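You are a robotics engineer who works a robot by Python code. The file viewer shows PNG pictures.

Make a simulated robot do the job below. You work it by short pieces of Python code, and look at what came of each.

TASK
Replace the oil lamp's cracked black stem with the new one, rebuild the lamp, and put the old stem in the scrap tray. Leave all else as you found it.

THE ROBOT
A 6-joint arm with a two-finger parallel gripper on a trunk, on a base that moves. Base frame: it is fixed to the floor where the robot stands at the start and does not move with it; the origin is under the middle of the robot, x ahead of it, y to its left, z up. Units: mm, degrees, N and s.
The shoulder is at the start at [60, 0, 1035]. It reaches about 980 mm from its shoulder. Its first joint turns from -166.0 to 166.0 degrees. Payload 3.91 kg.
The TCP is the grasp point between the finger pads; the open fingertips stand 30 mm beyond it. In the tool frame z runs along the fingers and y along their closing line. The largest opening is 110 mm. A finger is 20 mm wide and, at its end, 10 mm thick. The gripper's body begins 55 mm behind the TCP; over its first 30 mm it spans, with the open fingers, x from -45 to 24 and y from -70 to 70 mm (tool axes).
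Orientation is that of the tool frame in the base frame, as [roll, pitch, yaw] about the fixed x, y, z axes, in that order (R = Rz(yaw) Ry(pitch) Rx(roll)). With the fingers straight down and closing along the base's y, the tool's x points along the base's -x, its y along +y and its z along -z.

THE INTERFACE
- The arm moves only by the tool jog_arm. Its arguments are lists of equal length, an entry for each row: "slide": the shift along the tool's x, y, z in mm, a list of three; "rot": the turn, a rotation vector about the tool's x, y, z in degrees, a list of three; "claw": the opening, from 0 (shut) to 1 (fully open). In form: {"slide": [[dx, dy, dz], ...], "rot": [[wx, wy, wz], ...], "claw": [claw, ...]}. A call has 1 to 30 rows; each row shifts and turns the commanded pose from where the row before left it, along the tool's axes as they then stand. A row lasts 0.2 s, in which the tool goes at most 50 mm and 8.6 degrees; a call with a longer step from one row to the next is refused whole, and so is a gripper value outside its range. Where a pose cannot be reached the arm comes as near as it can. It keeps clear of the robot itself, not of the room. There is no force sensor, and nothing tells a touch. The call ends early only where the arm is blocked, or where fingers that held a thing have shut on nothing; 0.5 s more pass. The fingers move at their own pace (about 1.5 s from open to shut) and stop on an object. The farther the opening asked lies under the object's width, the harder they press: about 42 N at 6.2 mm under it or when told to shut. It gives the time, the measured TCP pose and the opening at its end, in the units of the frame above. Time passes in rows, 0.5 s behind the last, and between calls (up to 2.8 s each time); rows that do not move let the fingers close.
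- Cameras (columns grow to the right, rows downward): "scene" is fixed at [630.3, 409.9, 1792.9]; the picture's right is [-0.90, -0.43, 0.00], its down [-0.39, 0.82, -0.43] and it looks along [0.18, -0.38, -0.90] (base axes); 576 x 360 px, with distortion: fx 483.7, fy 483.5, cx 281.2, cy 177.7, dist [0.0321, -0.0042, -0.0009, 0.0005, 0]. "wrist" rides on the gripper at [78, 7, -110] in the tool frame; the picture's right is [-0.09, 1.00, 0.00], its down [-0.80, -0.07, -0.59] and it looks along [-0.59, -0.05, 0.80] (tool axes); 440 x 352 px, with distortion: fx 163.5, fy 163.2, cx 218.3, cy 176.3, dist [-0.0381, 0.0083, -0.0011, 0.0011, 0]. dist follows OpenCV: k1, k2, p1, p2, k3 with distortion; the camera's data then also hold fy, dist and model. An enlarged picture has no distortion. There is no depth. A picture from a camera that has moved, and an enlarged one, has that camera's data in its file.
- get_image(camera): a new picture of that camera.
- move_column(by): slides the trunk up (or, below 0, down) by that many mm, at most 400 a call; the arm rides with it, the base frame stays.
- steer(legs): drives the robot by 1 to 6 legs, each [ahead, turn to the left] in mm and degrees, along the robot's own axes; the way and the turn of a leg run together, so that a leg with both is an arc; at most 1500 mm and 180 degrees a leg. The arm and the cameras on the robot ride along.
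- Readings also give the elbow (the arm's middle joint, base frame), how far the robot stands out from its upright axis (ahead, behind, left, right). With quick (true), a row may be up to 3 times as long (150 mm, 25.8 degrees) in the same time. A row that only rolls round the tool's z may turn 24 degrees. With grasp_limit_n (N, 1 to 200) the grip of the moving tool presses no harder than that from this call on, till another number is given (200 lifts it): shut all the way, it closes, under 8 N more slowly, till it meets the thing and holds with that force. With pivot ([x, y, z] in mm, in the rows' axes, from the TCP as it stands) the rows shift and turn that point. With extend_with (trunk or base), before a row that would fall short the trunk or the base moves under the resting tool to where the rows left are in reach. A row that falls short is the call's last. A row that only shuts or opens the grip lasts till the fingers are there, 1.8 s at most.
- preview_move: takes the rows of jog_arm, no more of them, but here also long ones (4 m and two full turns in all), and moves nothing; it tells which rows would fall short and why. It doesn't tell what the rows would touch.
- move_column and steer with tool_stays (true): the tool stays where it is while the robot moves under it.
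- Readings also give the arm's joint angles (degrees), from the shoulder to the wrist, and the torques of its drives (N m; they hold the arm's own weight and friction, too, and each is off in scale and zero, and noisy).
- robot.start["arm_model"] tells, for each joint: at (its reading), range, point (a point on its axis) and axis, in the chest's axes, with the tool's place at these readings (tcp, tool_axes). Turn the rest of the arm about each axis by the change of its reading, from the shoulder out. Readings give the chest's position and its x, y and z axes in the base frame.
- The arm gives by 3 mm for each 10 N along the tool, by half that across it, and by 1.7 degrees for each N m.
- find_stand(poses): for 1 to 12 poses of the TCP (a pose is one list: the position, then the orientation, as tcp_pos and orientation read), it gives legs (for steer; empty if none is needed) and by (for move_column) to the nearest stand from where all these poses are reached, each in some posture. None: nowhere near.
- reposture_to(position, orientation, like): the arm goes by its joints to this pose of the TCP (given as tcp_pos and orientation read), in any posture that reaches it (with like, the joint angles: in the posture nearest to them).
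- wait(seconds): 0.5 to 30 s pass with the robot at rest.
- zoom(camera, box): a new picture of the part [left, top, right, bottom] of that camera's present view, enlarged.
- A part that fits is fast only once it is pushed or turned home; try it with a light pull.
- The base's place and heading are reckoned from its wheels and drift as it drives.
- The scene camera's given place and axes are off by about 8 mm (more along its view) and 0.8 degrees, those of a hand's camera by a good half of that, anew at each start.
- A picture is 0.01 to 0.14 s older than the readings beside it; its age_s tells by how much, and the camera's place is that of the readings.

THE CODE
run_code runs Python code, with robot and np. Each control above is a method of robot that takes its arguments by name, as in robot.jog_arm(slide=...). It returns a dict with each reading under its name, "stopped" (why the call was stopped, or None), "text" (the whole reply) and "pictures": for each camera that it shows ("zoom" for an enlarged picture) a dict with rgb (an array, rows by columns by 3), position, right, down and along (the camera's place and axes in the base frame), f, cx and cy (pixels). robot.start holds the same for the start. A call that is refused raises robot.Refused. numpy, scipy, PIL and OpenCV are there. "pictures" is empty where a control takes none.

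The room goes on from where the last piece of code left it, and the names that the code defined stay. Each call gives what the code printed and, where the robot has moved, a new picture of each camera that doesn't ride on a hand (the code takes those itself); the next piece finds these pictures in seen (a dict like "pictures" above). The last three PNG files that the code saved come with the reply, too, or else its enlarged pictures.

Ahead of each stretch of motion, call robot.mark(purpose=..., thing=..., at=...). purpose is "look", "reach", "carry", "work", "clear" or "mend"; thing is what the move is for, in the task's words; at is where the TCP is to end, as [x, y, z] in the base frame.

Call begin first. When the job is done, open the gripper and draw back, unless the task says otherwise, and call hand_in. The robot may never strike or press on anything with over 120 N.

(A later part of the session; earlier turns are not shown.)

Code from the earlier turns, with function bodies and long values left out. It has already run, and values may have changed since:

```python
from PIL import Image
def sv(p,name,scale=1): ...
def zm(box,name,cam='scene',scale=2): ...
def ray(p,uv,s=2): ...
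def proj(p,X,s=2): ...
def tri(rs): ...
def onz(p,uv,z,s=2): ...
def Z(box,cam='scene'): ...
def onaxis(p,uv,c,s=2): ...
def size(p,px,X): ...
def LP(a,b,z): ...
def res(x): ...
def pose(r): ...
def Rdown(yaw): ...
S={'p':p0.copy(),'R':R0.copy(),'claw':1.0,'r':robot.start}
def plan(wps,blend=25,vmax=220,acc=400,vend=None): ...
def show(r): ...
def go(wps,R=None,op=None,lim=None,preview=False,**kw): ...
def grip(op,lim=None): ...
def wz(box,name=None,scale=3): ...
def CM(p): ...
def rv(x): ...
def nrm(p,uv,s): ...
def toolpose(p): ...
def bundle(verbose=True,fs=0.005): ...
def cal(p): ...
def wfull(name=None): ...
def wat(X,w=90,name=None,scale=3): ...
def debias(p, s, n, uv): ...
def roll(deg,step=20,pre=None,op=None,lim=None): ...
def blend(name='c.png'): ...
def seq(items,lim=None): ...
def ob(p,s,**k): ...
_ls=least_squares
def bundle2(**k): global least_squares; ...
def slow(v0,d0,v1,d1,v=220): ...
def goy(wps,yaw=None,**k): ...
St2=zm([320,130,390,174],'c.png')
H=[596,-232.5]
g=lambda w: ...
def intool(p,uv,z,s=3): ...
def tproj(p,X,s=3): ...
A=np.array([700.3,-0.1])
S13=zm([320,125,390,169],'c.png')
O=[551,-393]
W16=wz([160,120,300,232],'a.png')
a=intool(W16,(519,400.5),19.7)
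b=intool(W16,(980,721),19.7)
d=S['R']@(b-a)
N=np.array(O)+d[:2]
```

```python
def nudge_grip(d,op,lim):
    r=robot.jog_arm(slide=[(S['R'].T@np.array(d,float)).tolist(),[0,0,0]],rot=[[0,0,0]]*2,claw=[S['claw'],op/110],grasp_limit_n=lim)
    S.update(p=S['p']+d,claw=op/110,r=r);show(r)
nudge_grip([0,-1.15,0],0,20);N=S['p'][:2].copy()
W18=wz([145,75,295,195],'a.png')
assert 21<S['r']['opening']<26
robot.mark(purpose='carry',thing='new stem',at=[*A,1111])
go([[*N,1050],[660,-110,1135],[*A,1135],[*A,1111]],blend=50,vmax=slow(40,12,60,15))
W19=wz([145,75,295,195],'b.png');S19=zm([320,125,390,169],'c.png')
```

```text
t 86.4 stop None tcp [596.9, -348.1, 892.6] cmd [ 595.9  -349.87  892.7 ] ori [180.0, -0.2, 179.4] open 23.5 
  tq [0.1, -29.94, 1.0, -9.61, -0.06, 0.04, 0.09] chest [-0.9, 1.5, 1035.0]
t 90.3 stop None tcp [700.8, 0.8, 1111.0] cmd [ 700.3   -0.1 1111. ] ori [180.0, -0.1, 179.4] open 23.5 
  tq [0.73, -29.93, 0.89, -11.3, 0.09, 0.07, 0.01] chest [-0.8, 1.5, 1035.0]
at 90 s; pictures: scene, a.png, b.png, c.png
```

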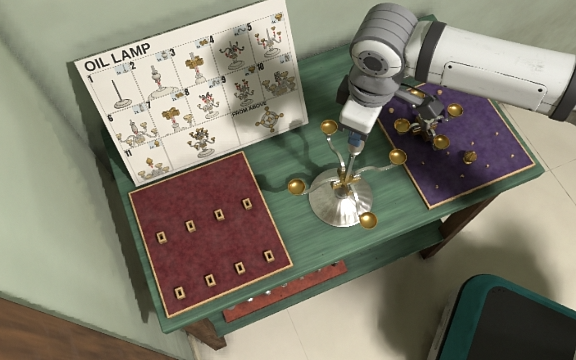

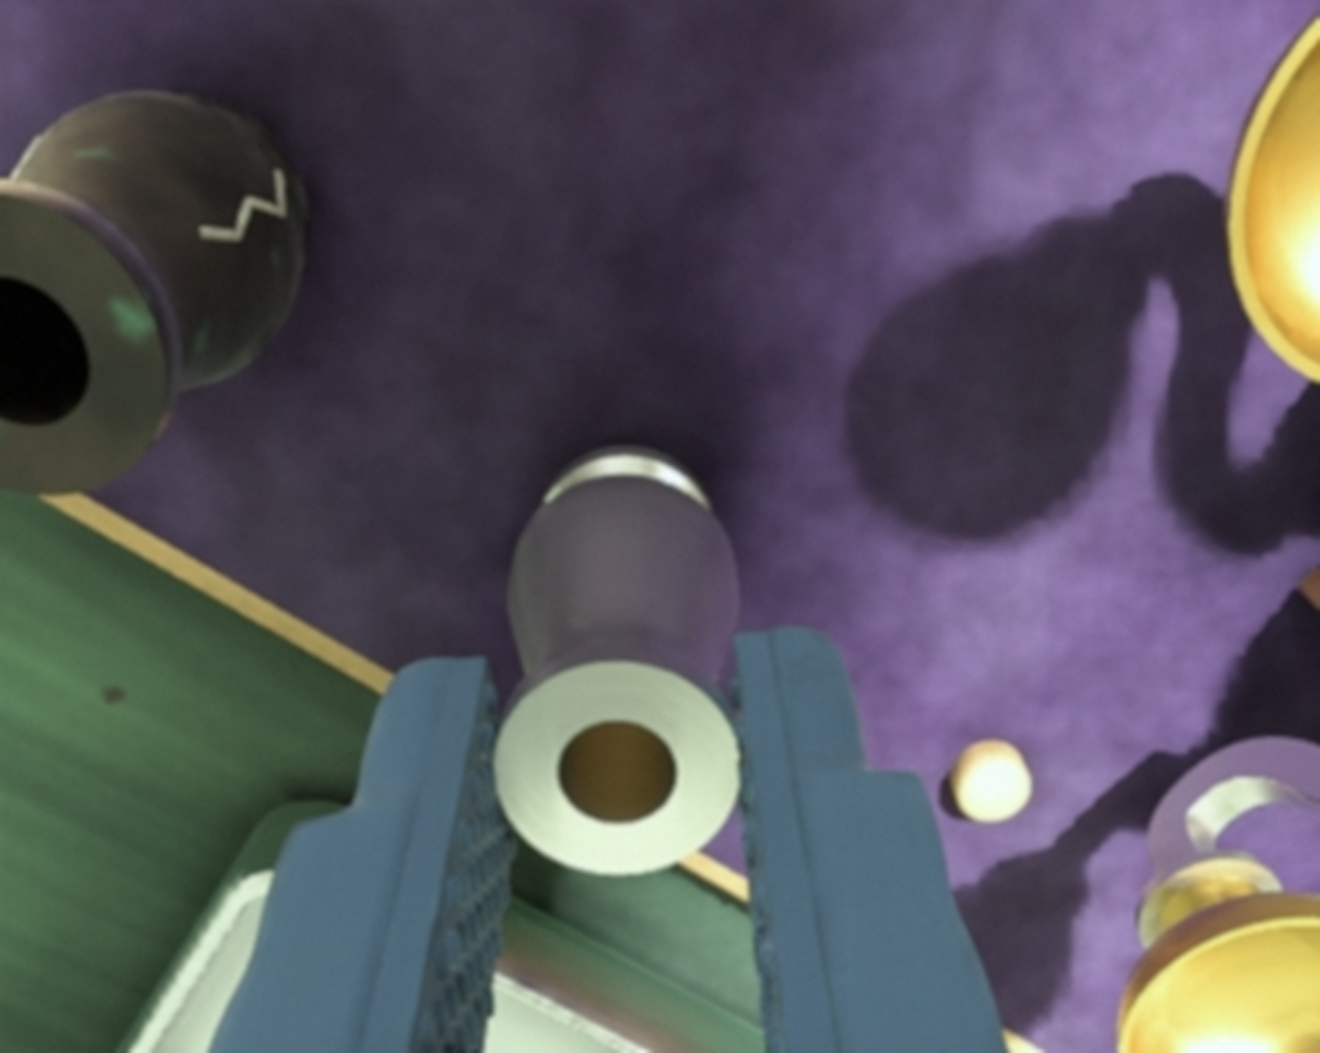

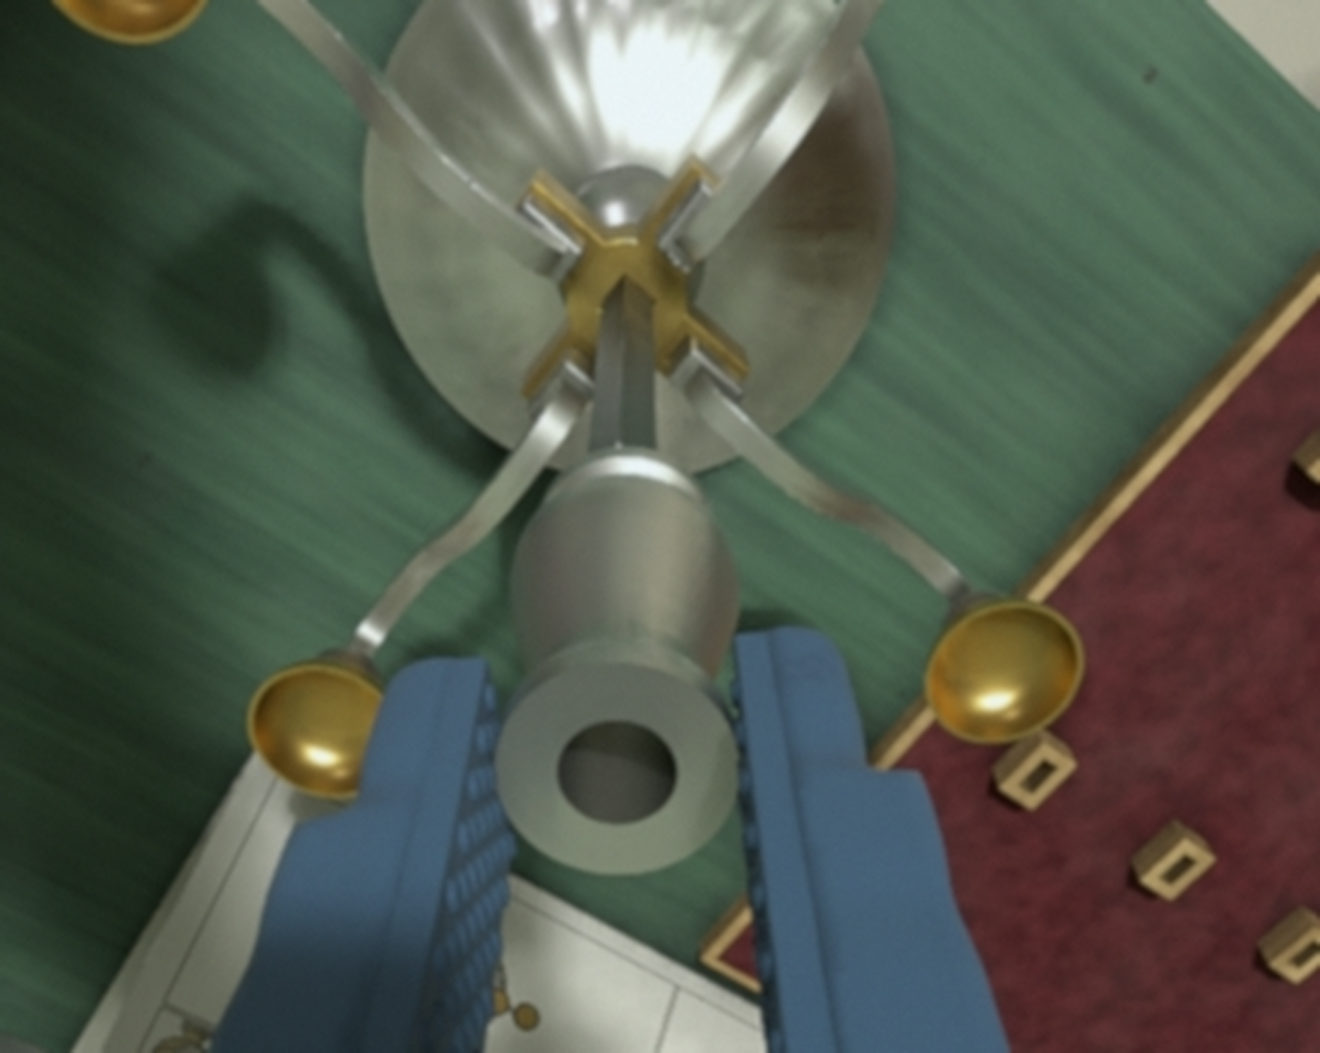

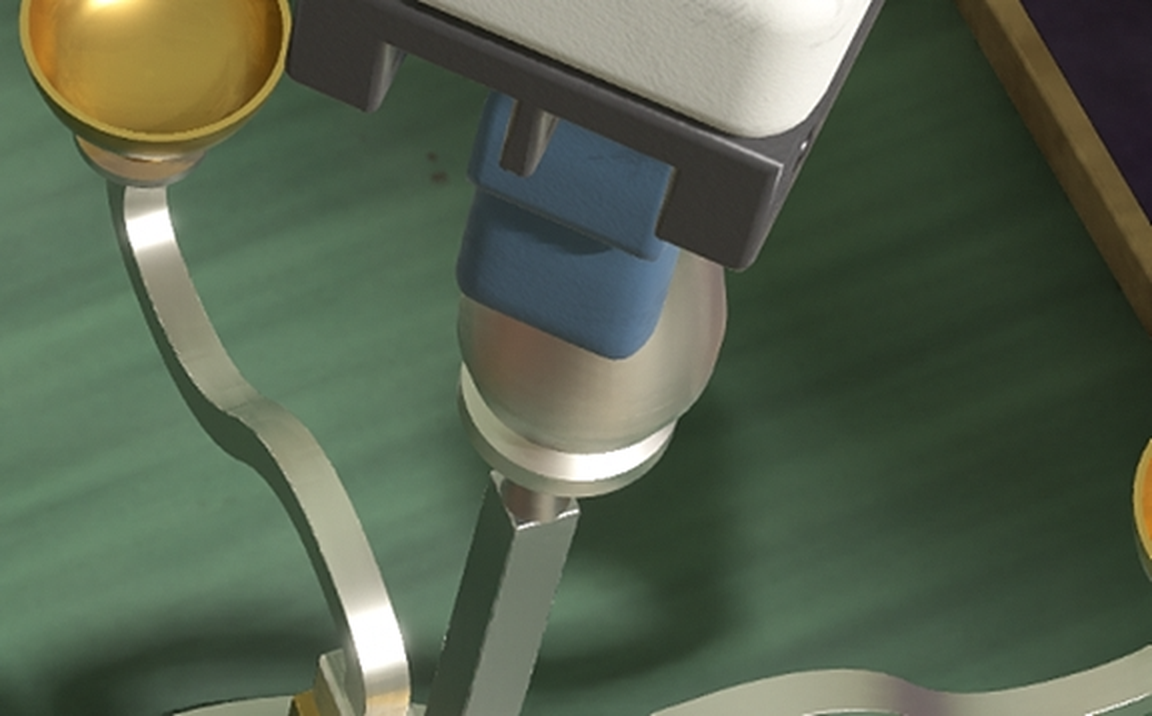

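```python
from scipy.ndimage import map_coordinates, gaussian_filter
from PIL import ImageDraw
W19c=wz([182,100,252,156],'a.png')
def crop(p,box,name,k=4,s=2,marks=[]):
    im=Image.fromarray(p['rgb']);im=im.resize((im.width*s*k,im.height*s*k),Image.BICUBIC).crop([b*k for b in box]);d=ImageDraw.Draw(im)
    for m,c in marks:
        for u in np.atleast_2d(m):
            x,y=(u[0]+.5-box[0])*k,(u[1]+.5-box[1])*k;d.ellipse([x-1.5,y-1.5,x+1.5,y+1.5],fill=c)
    im.save(name)
def circ(c,r,n=48):
    t=np.linspace(0,2*np.pi,n,endpoint=False);return np.array(c,float)+r*np.stack([np.cos(t),np.sin(t),0*t],1)
q=cal(S19)
sh=onaxis(q,(535.5,490),np.array([700.1,.15]));pn=onaxis(cal(St2),(556,330),np.array([700.1,.15]));print(sh,pn,np.linalg.norm(onz(q,(492,469),sh[2])-onz(q,(579,511),sh[2])))
crop(q,[440,320,720,550],'b.png',marks=[(proj(q,circ([pn[0],pn[1],1030.5],12.1)),'red'),(proj(q,circ([pn[0],pn[1],1034],12.1)),'blue')])
```

```text
[ 700.02    0.14 1004.68] [ 700.25    0.17 1023.61] 10.811158110370346
at 90 s; pictures: a.png, b.png
```

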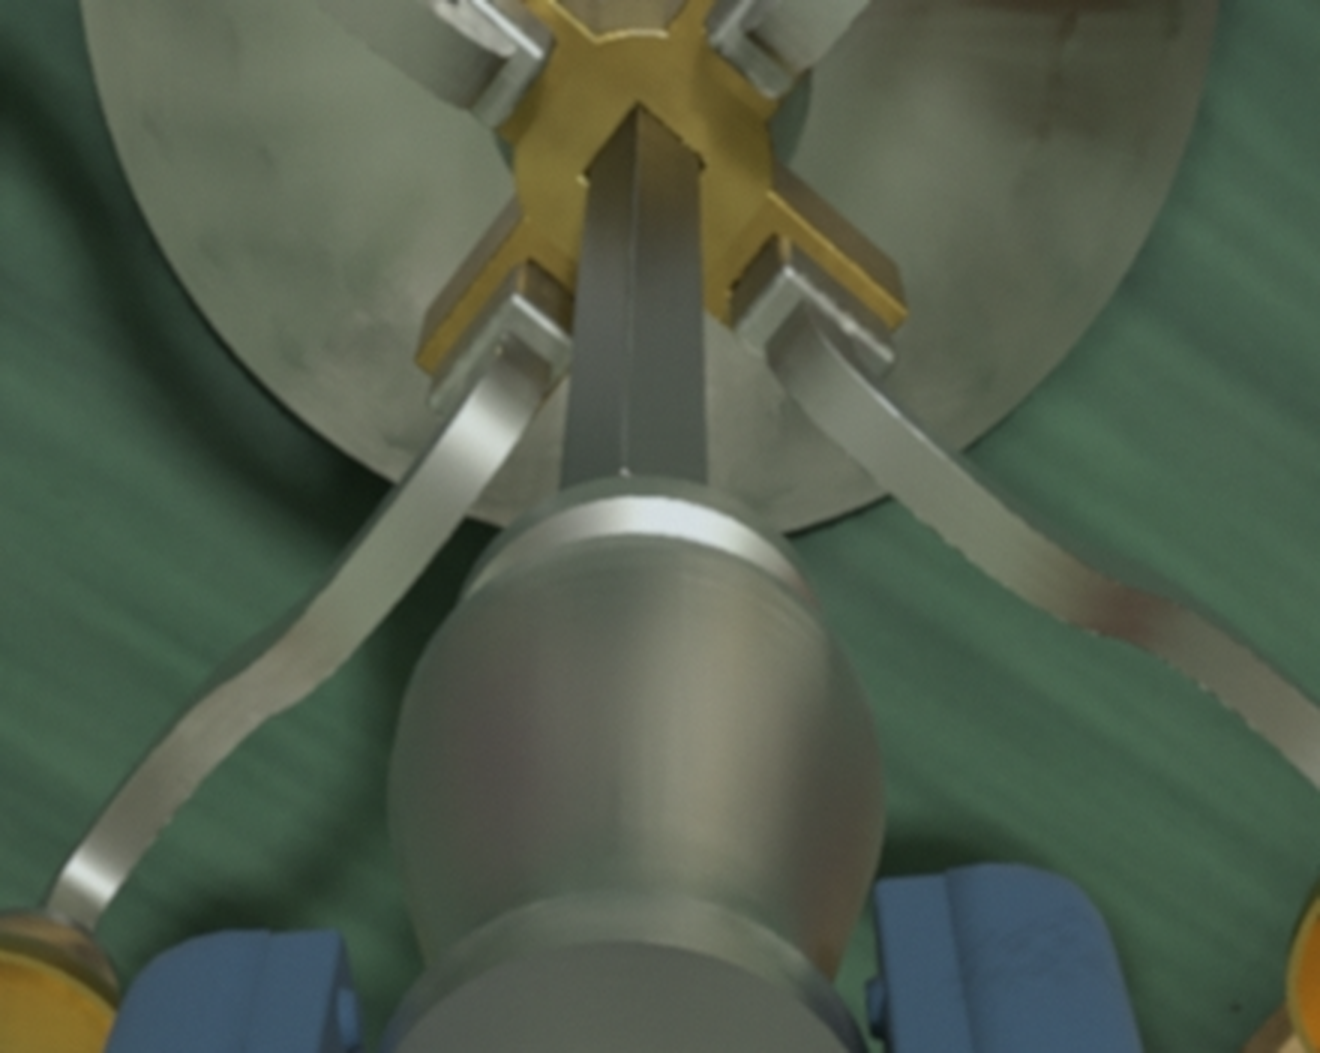

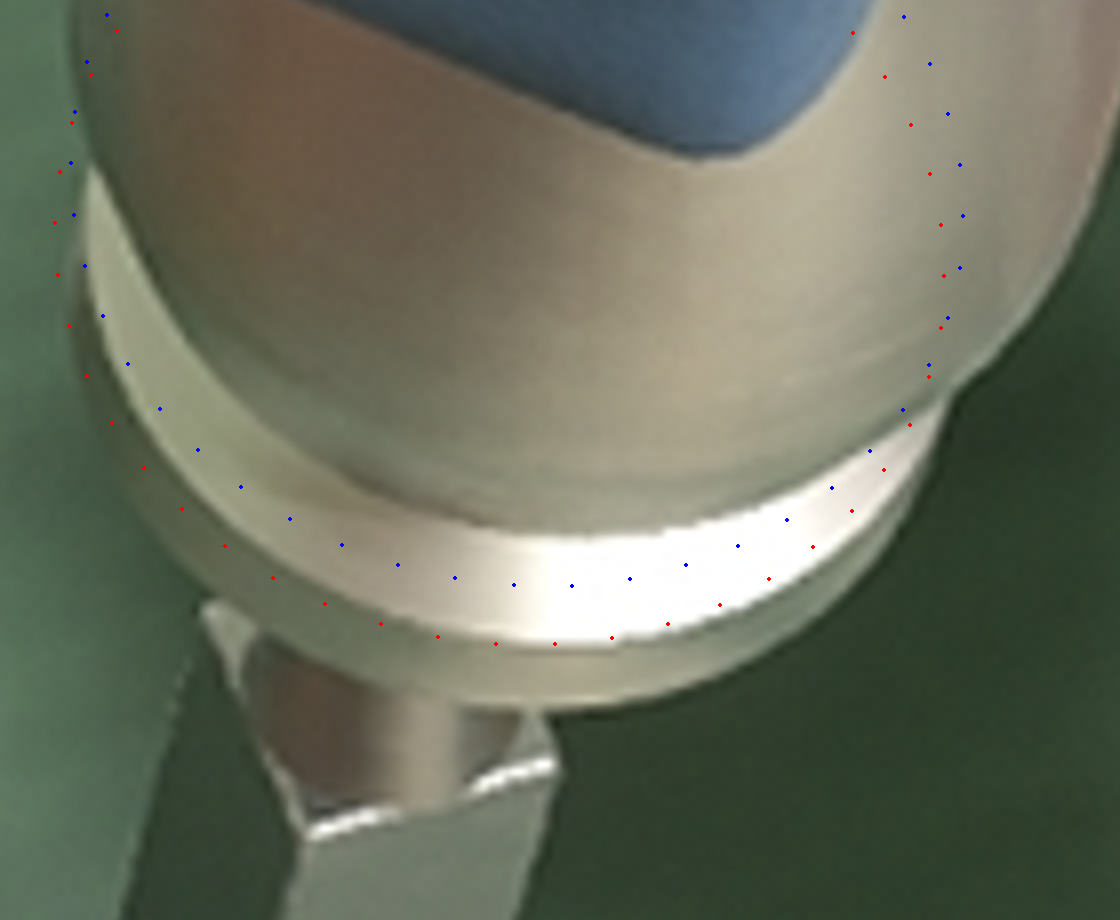

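```python
def gray(p): return gaussian_filter(p['rgb'].astype(float).mean(2),0.6)
def edge(G,s,uv,n,sign,w):
    t=np.arange(-w,w+.01,.25);P=(np.asarray(uv)[None]+t[:,None]*np.asarray(n)[None]+.5)/s-.5
    v=map_coordinates(G,[P[:,1],P[:,0]],order=3);g=np.gradient(v);g=np.abs(g) if sign==0 else sign*g
    i=np.argmax(g);return np.asarray(uv)+t[i]*np.asarray(n)
def fitring(p,s,c,r,angs,sign,w,free=True):
    q=cal(p);G=gray(p);c=np.array(c,float)
    for it in range(3):
        pts=[]
        for a in np.radians(angs):
            e=np.array([np.cos(a),np.sin(a),0]);u=proj(q,c+r*e,s);n=proj(q,c+(r+.1)*e,s)-u;n/=np.linalg.norm(n)
            pts.append(onz(q,edge(G,s,u,n,sign,w),c[2],s))
        pts=np.array(pts)
        f=_ls(lambda x:np.r_[np.linalg.norm(pts[:,:2]-x[:2],axis=1)-x[2],(x[2]-r)*(0.01 if free else 100)],[c[0],c[1],r],loss='soft_l1',f_scale=.1)
        c[:2]=f.x[:2];r=f.x[2]
    return c,r,np.std(f.fun)
def rodplane(p,s,left,right,w=6):
    q=cal(p);G=gray(p);ns=[]
    for a,b in (left,right):
        a=np.array(a,float);b=np.array(b,float)
        P=np.array([edge(G,s,a+(b-a)*t,[1,0],0,w) for t in np.linspace(0,1,25)])
        f=_ls(lambda x:x[0]+x[1]*(P[:,1]-a[1])-P[:,0],[a[0],0],loss='soft_l1',f_scale=.7).x
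        ns.append([np.array([f[0]+f[1]*(y-a[1]),y]) for y in (a[1],b[1])])
    print(np.array(ns).ravel())
    N_=[np.cross(ray(q,e[0],s)[1],ray(q,e[1],s)[1]) for e in ns];n=sum(x/np.linalg.norm(x) for x in N_);return q['position'],n/np.linalg.norm(n)
cs,rs,e=fitring(S19,2,[698.9,1.4,1034],12.0,np.arange(20,175,4),-1,5);print(cs,rs,e)
oS,nS=rodplane(S13,2,((489,480),(441,660)),((577,520),(535,700)));print('n',nS,'pin off',(pn-oS)@nS,'sh off',(sh-oS)@nS,'ring',(cs-oS)@nS)
q=cal(W19c);c1=onz(q,(640,496),1033,3)+[rs,0,0]
cw,rw,e=fitring(W19c,3,c1,rs,np.arange(125,236,3),-1,9,False);print(cw,rw,e)
oW,nW=rodplane(W19c,3,((586,190),(562,480)),((701,180),(708,478)),8);print(nW,(cw-oW)@nW)
dxy=np.linalg.solve(np.array([nS[:2],nW[:2]]),[(cs-oS)@nS,(cw-oW)@nW]);print('offset',dxy)
```

```text
[ 699.24    1.67 1034.  ] 12.029470002741979 0.02982159390793396
[488.33 480.   439.01 660.   575.72 520.   528.18 700.  ]
n [ 0.99  0.17 -0.01] pin off -0.0168548564686994 sh off -0.0926435286337906 ring -0.8473686861830104
[ 699.58    0.66 1033.  ] 12.029485939270863 0.06231141491341917
[585.74 190.   559.16 480.   699.27 180.   707.43 478.  ]
[-0.15 -0.99 -0.  ] -0.7974608125221002
offset [-1.02  0.96]
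at 90 s; pictures: none, as the robot has not moved
```

```python
B=A-dxy
robot.mark(purpose='carry',thing='new stem',at=[*B,978])
go([[*B,1104],[*B,1089.5]],vmax=40,blend=4)
W20c=wz([182,100,252,156],'a.png');S20=zm([320,125,390,169],'b.png')
def stemoff(Sx,Wx,z):
    cs,_,e=fitring(Sx,2,[700.2,.7,z],12.03,np.arange(20,175,4),-1,7,False)
    q=cal(Wx);c1=onz(q,(640,496),z-1,3)+[rs,0,0]
    cw,rw,e2=fitring(Wx,3,c1,rs,np.arange(125,236,3),-1,9,False)
    E=[[proj(q,[699.9,.15+sy*5.6,zz],3) for zz in (910,960)] for sy in (-1,1)];print(np.ravel(E))
    oW,nW=rodplane(Wx,3,*E,16)
    d=np.linalg.solve(np.array([nS[:2],nW[:2]]),[(cs-oS)@nS,(cw-oW)@nW]);print(cs,e,cw,e2,'offset',d);return d
d2=stemoff(S20,W20c,1012.5)
```

```text
t 91.5 stop None tcp [702.9, -1.4, 1088.8] cmd [ 701.32   -1.06 1089.5 ] ori [180.0, -0.1, 179.4] open 23.5 
  tq [0.34, -29.7, 0.94, -11.21, 0.08, 0.04, 0.04] chest [-0.6, 1.5, 1035.0]
[596.6  242.   583.44 418.42 722.66 227.77 732.04 402.17]
[587.28 242.   568.03 418.42 709.17 227.77 716.27 402.17]
[ 701.6     0.76 1012.5 ] 0.02698793966710753 [ 701.03   -0.9  1011.5 ] 0.03781024100922754 offset [1.5  0.17]
at 92 s; pictures: scene, a.png, b.png
```

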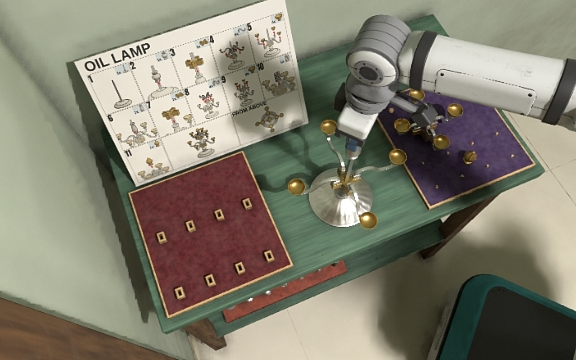

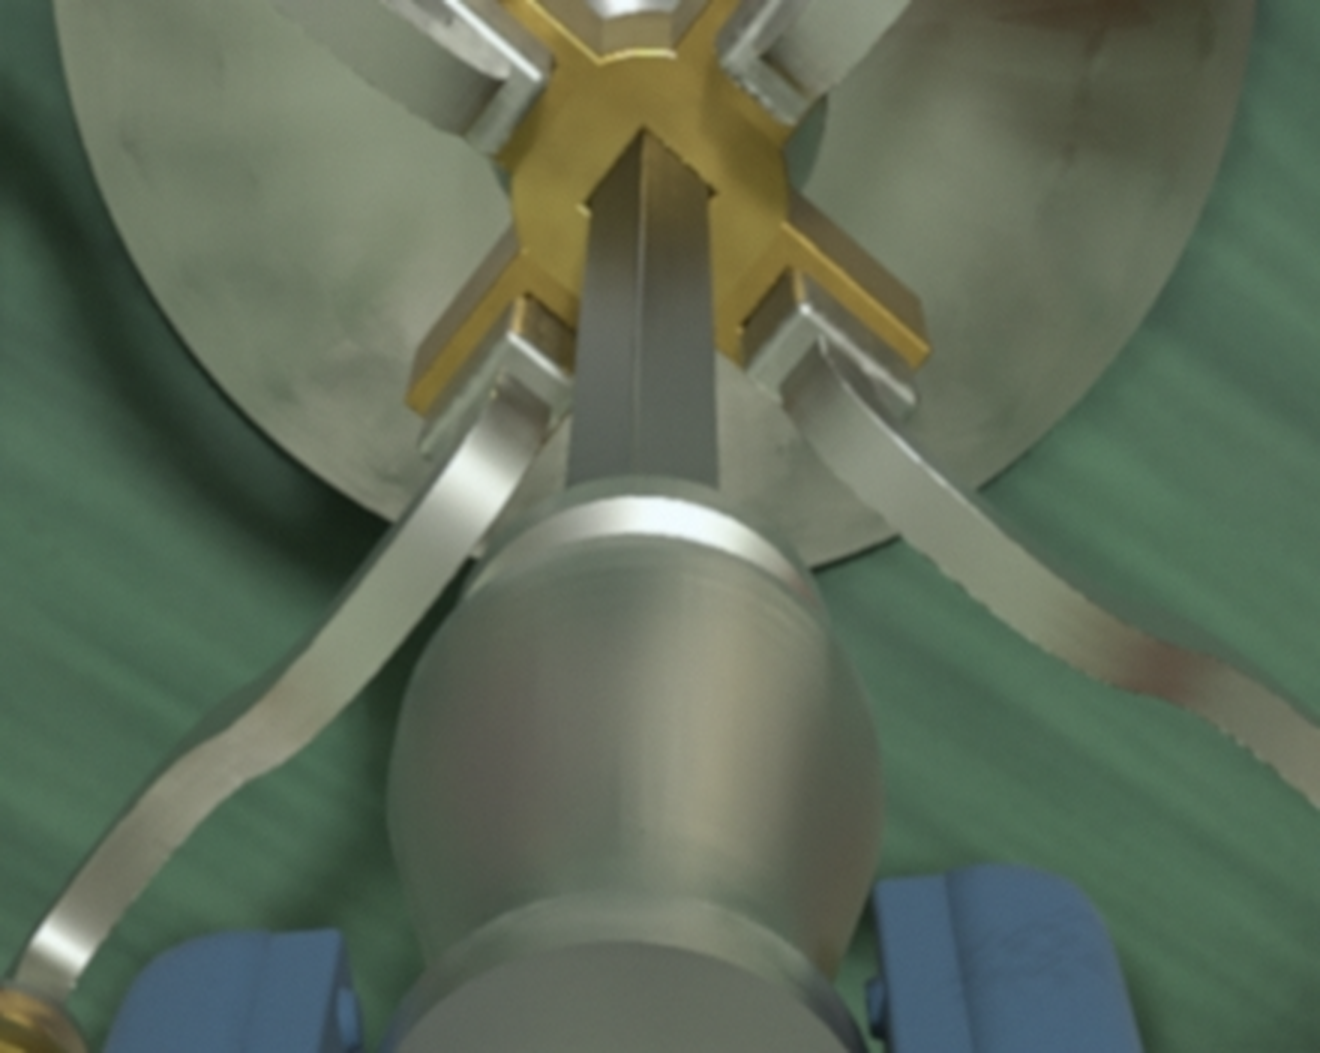

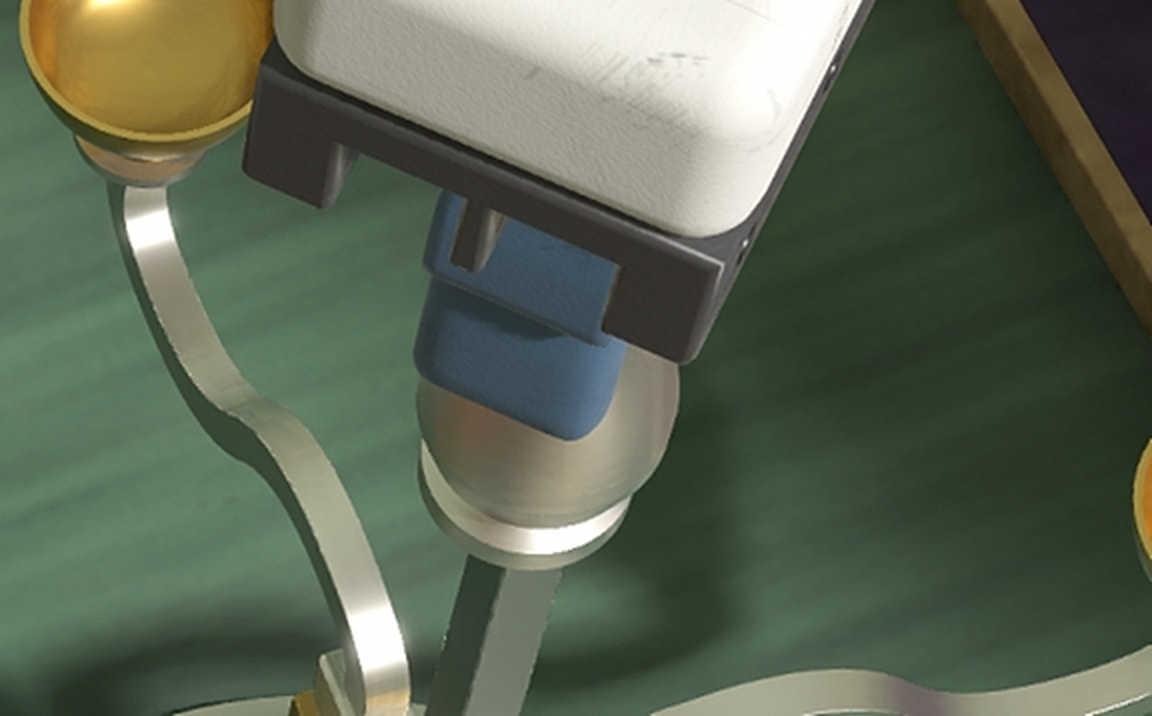

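```python
B=B-d2*0.95
go([[*B,1087.5]],vmax=15)
W20c=wz([182,100,252,156]);S20=Z([320,125,390,169])
d2=stemoff(S20,W20c,1010.5)
```

```text
t 92.1 stop None tcp [702.3, 0.8, 1089.0] cmd [ 699.9    -1.22 1087.5 ] ori [180.0, -0.1, 179.4] open 23.5 
  tq [0.97, -29.54, 0.93, -11.25, 0.07, 0.11, 0.0] chest [-0.8, 1.5, 1035.0]
[586.35 257.82 571.36 437.12 712.42 243.62 719.97 420.92]
[589.32 257.82 570.33 437.12 709.77 243.62 716.96 420.92]
[ 699.46    0.66 1010.5 ] 0.02158243989162552 [ 700.38    0.08 1009.5 ] 0.025917705099956022 offset [-0.68  0.34]
at 92 s; pictures: scene, 171_zoom.png, 172_zoom.png
```

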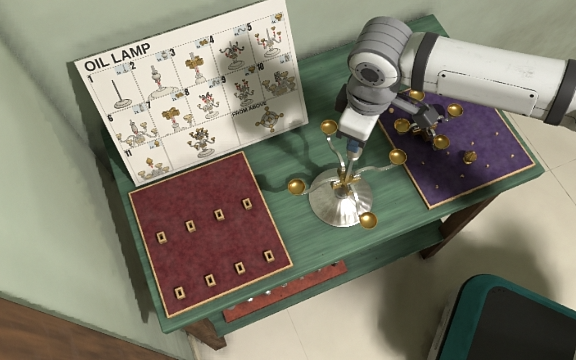

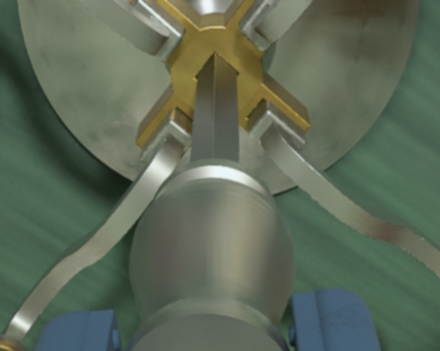

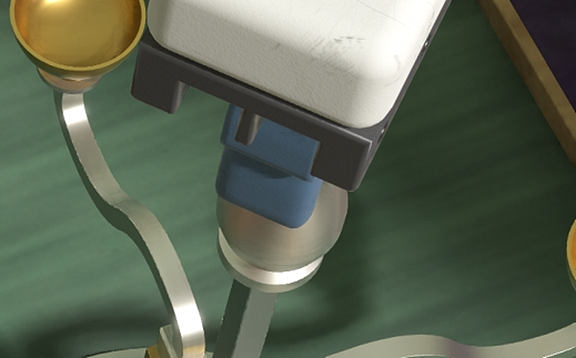

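```python
B=np.array([700.55,-1.5])
go([[*B,1086],[*B,1082.3]],vmax=10,blend=.5)
W20c=wz([182,100,252,156]);S20=Z([320,125,390,169])
d2=stemoff(S20,W20c,1006.5)
```

```text
t 93.1 stop None tcp [701.1, -0.2, 1081.8] cmd [ 700.55   -1.5  1082.3 ] ori [180.0, -0.1, 179.4] open 23.5 
  tq [0.93, -30.17, 0.85, -10.98, 0.11, -0.03, -0.05] chest [-0.7, 1.5, 1035.0]
[592.46 279.5  578.26 466.72 720.91 265.09 730.18 450.26]
[590.87 279.5  574.77 466.72 715.22 265.09 724.56 450.26]
[ 699.66    1.22 1006.5 ] 0.026137463976119844 [ 699.39   -0.45 1005.5 ] 0.017355500075021967 offset [-0.22 -0.35]
at 93 s; pictures: scene, 175_zoom.png, 176_zoom.png
```

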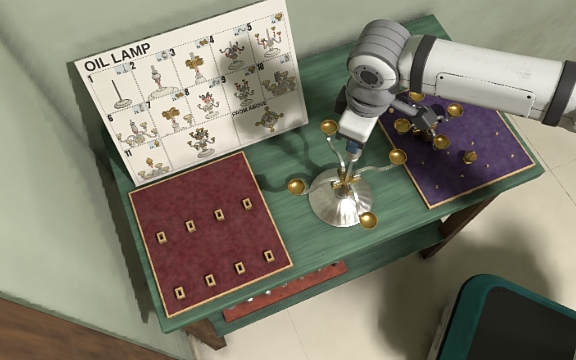

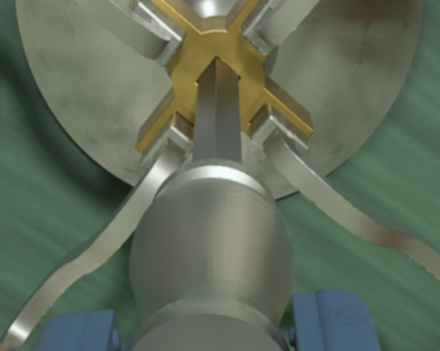

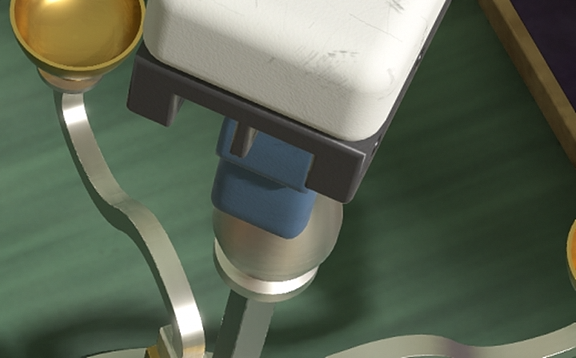

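```python
def lagz(): 
    l=S['r']['tcp_pos'][2]-S['p'][2];print('lag',l);return l
go([[700.55,-1.2,1076]],vmax=25)
if lagz()<2.5:
    go([[700.4,-.5,1030],[700.4,-.4,984]],vmax=slow(40,10,30,8,60))
    if lagz()<2.5:
        go([[700.4,-.4,976.8]],vmax=15);lagz()
W21=wz([145,75,295,195],'a.png');blend()
```

```text
t 93.9 stop None tcp [701.3, 0.0, 1075.6] cmd [ 700.55   -1.2  1076.  ] ori [180.0, -0.2, 179.4] open 23.5 
  tq [0.63, -29.6, 0.97, -11.6, 0.12, 0.14, 0.03] chest [-0.7, 1.5, 1035.0]
lag -0.40000000000009095
t 96.2 stop None tcp [701.5, -0.8, 984.0] cmd [700.4  -0.4 984. ] ori [180.0, -0.1, 179.4] open 23.5 
  tq [0.48, -31.28, 0.92, -10.65, 0.07, 0.11, 0.03] chest [-0.5, 1.5, 1035.0]
lag 0.0
t 97.0 stop None tcp [700.6, 0.5, 979.8] cmd [700.4  -0.4 976.8] ori [-179.9, -0.1, 179.4] open 23.5 
  tq [0.58, -27.02, 0.95, -9.13, 0.25, 0.03, -0.01] chest [-0.9, 1.5, 1035.1]
lag 3.0
at 97 s; pictures: scene, a.png, c.png
```

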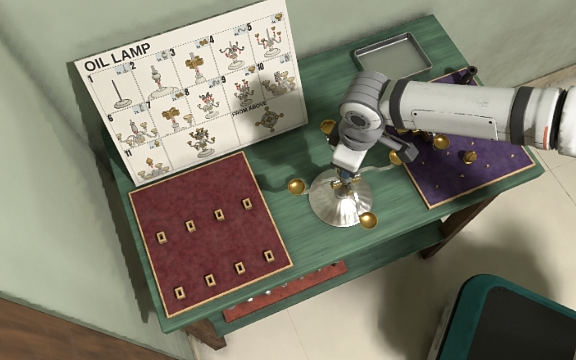

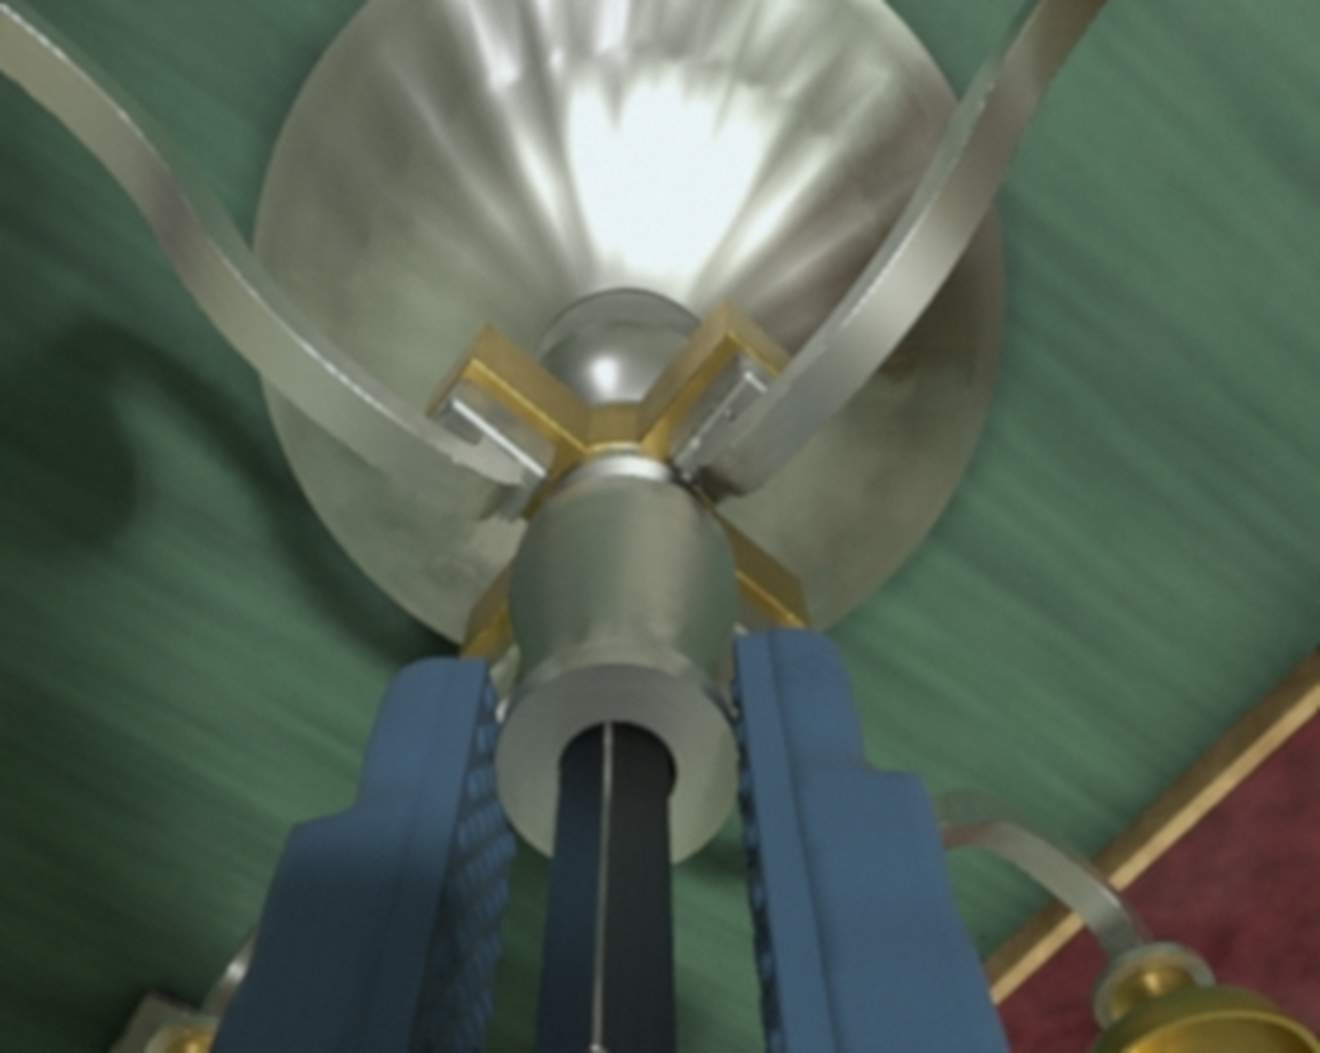

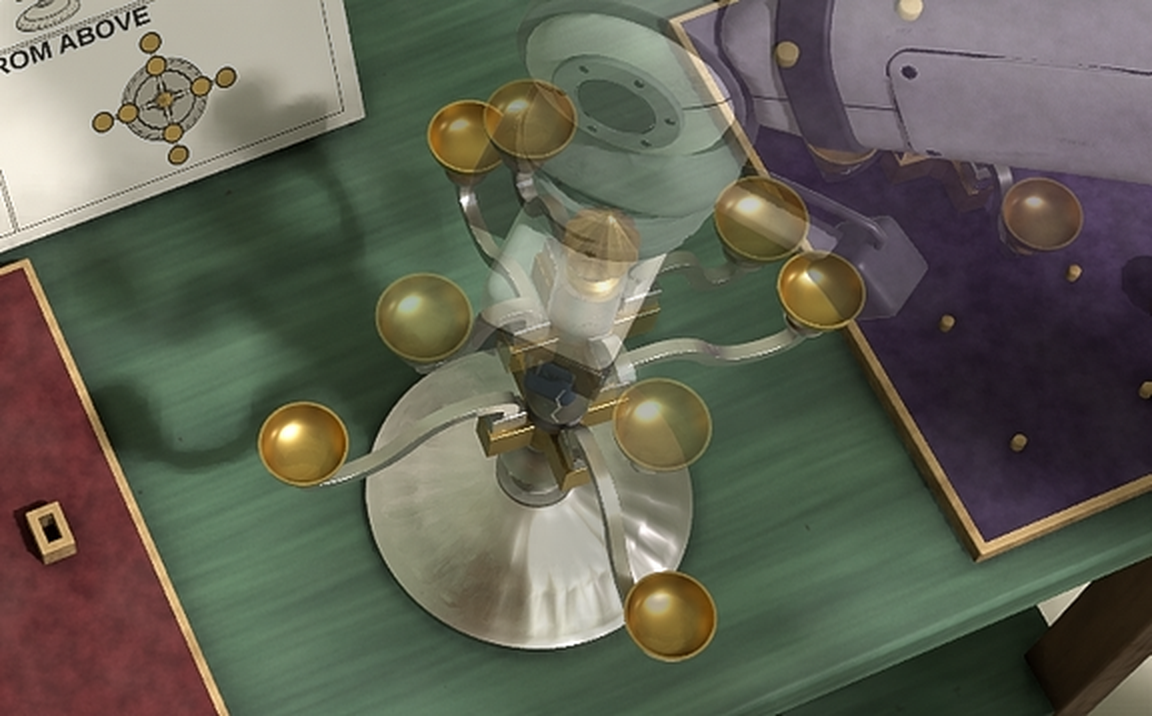

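```python
robot.mark(purpose='clear',thing='new stem',at=[700.4,-.4,1070])
grip(48)
robot.mark(purpose='reach',thing='upper hub with its arms',at=[*H,845])
go([[700.4,-.4,1095],[*H,1050],[*H,845]],blend=38,vmax=slow(120,30,70,45))
W22=wz([145,105,295,225],'a.png');Sb2=zm([315,140,385,200],'b.png')
```

```text
t 97.8 stop None tcp [700.6, 0.3, 976.7] cmd [700.4  -0.4 976.8] ori [-179.9, -0.2, 179.4] open 48.5 
  tq [0.66, -30.26, 0.95, -9.97, 0.12, -0.02, 0.01] chest [-0.8, 1.5, 1035.0]
t 101.8 stop None tcp [596.7, -232.9, 845.3] cmd [ 596.  -232.5  845. ] ori [-179.9, -0.1, 179.4] open 48.5 
  tq [1.13, -28.76, 0.96, -8.25, 0.07, 0.0, -0.03] chest [-0.7, 1.5, 1035.0]
at 102 s; pictures: scene, a.png, b.png
```

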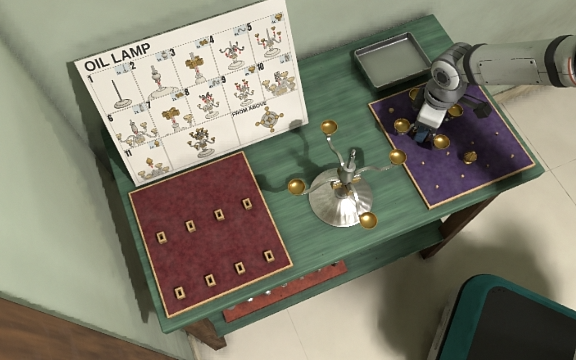

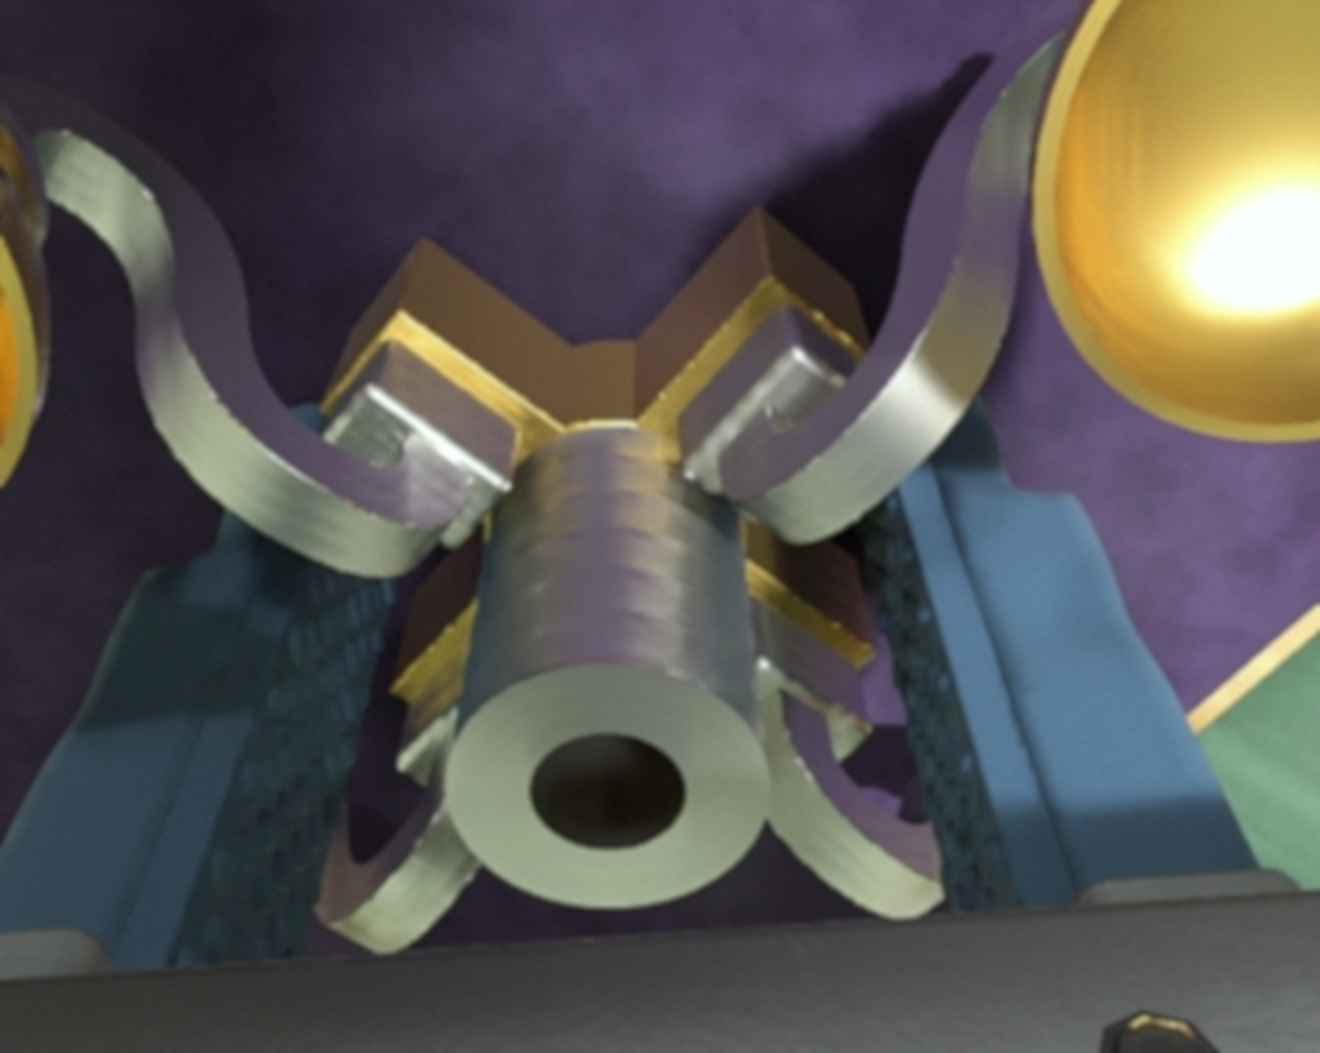

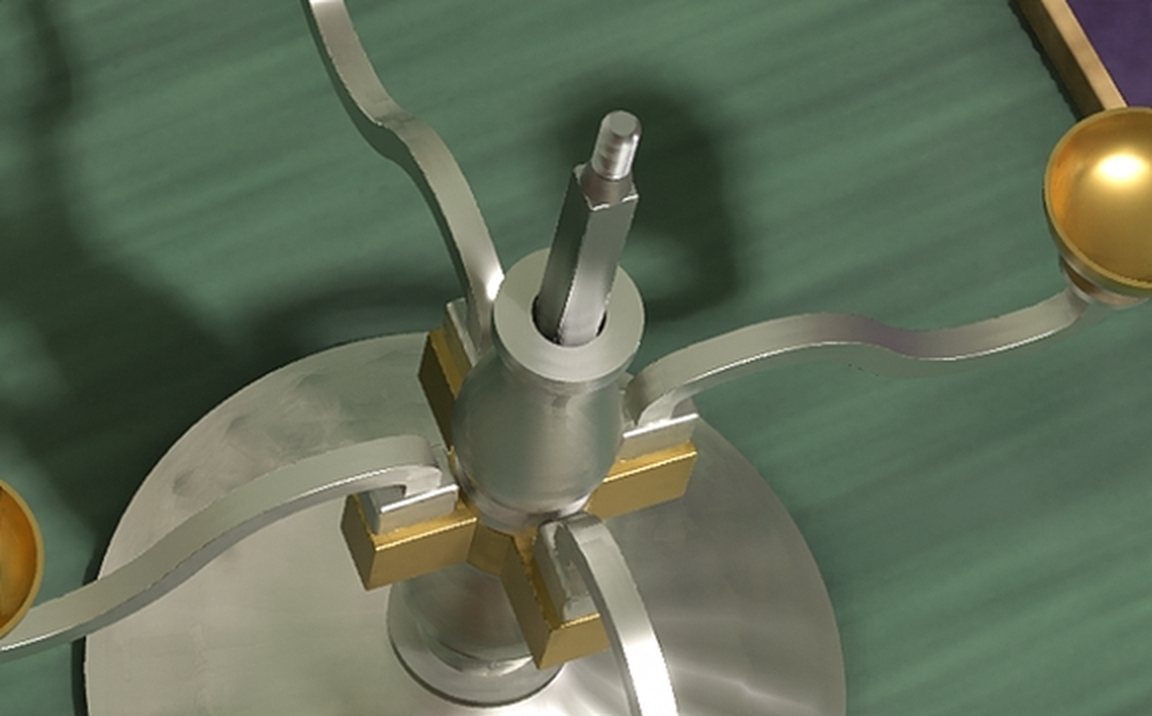

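```python
grip(0,25)
W23=wz([145,105,295,225],'a.png')
assert 36.5<S['r']['opening']<39.5
A=np.array([700.0,-0.6])
robot.mark(purpose='carry',thing='upper hub with its arms',at=[*A,992])
go([[*H,1082],[*A,1085],[*A,1062]],blend=50,vmax=slow(50,10,50,15,180),acc=300)
W24=wz([145,75,295,195],'b.png');S24=zm([320,125,390,169],'c.png')
```

```text
t 102.8 stop None tcp [595.9, -233.0, 846.0] cmd [ 596.  -232.5  845. ] ori [-179.9, -0.1, 179.4] open 37.8 
  tq [0.34, -28.03, 1.04, -8.55, 0.15, -0.02, 0.04] chest [-0.9, 1.5, 1035.0]
t 107.3 stop None tcp [702.1, 0.7, 1063.4] cmd [ 700.    -0.6 1062. ] ori [-179.9, -0.2, 179.4] open 37.7 
  tq [0.69, -33.77, 0.67, -13.37, 0.08, 0.03, 0.04] chest [-0.3, 1.5, 1035.0]
at 107 s; pictures: scene, a.png, b.png, c.png
```

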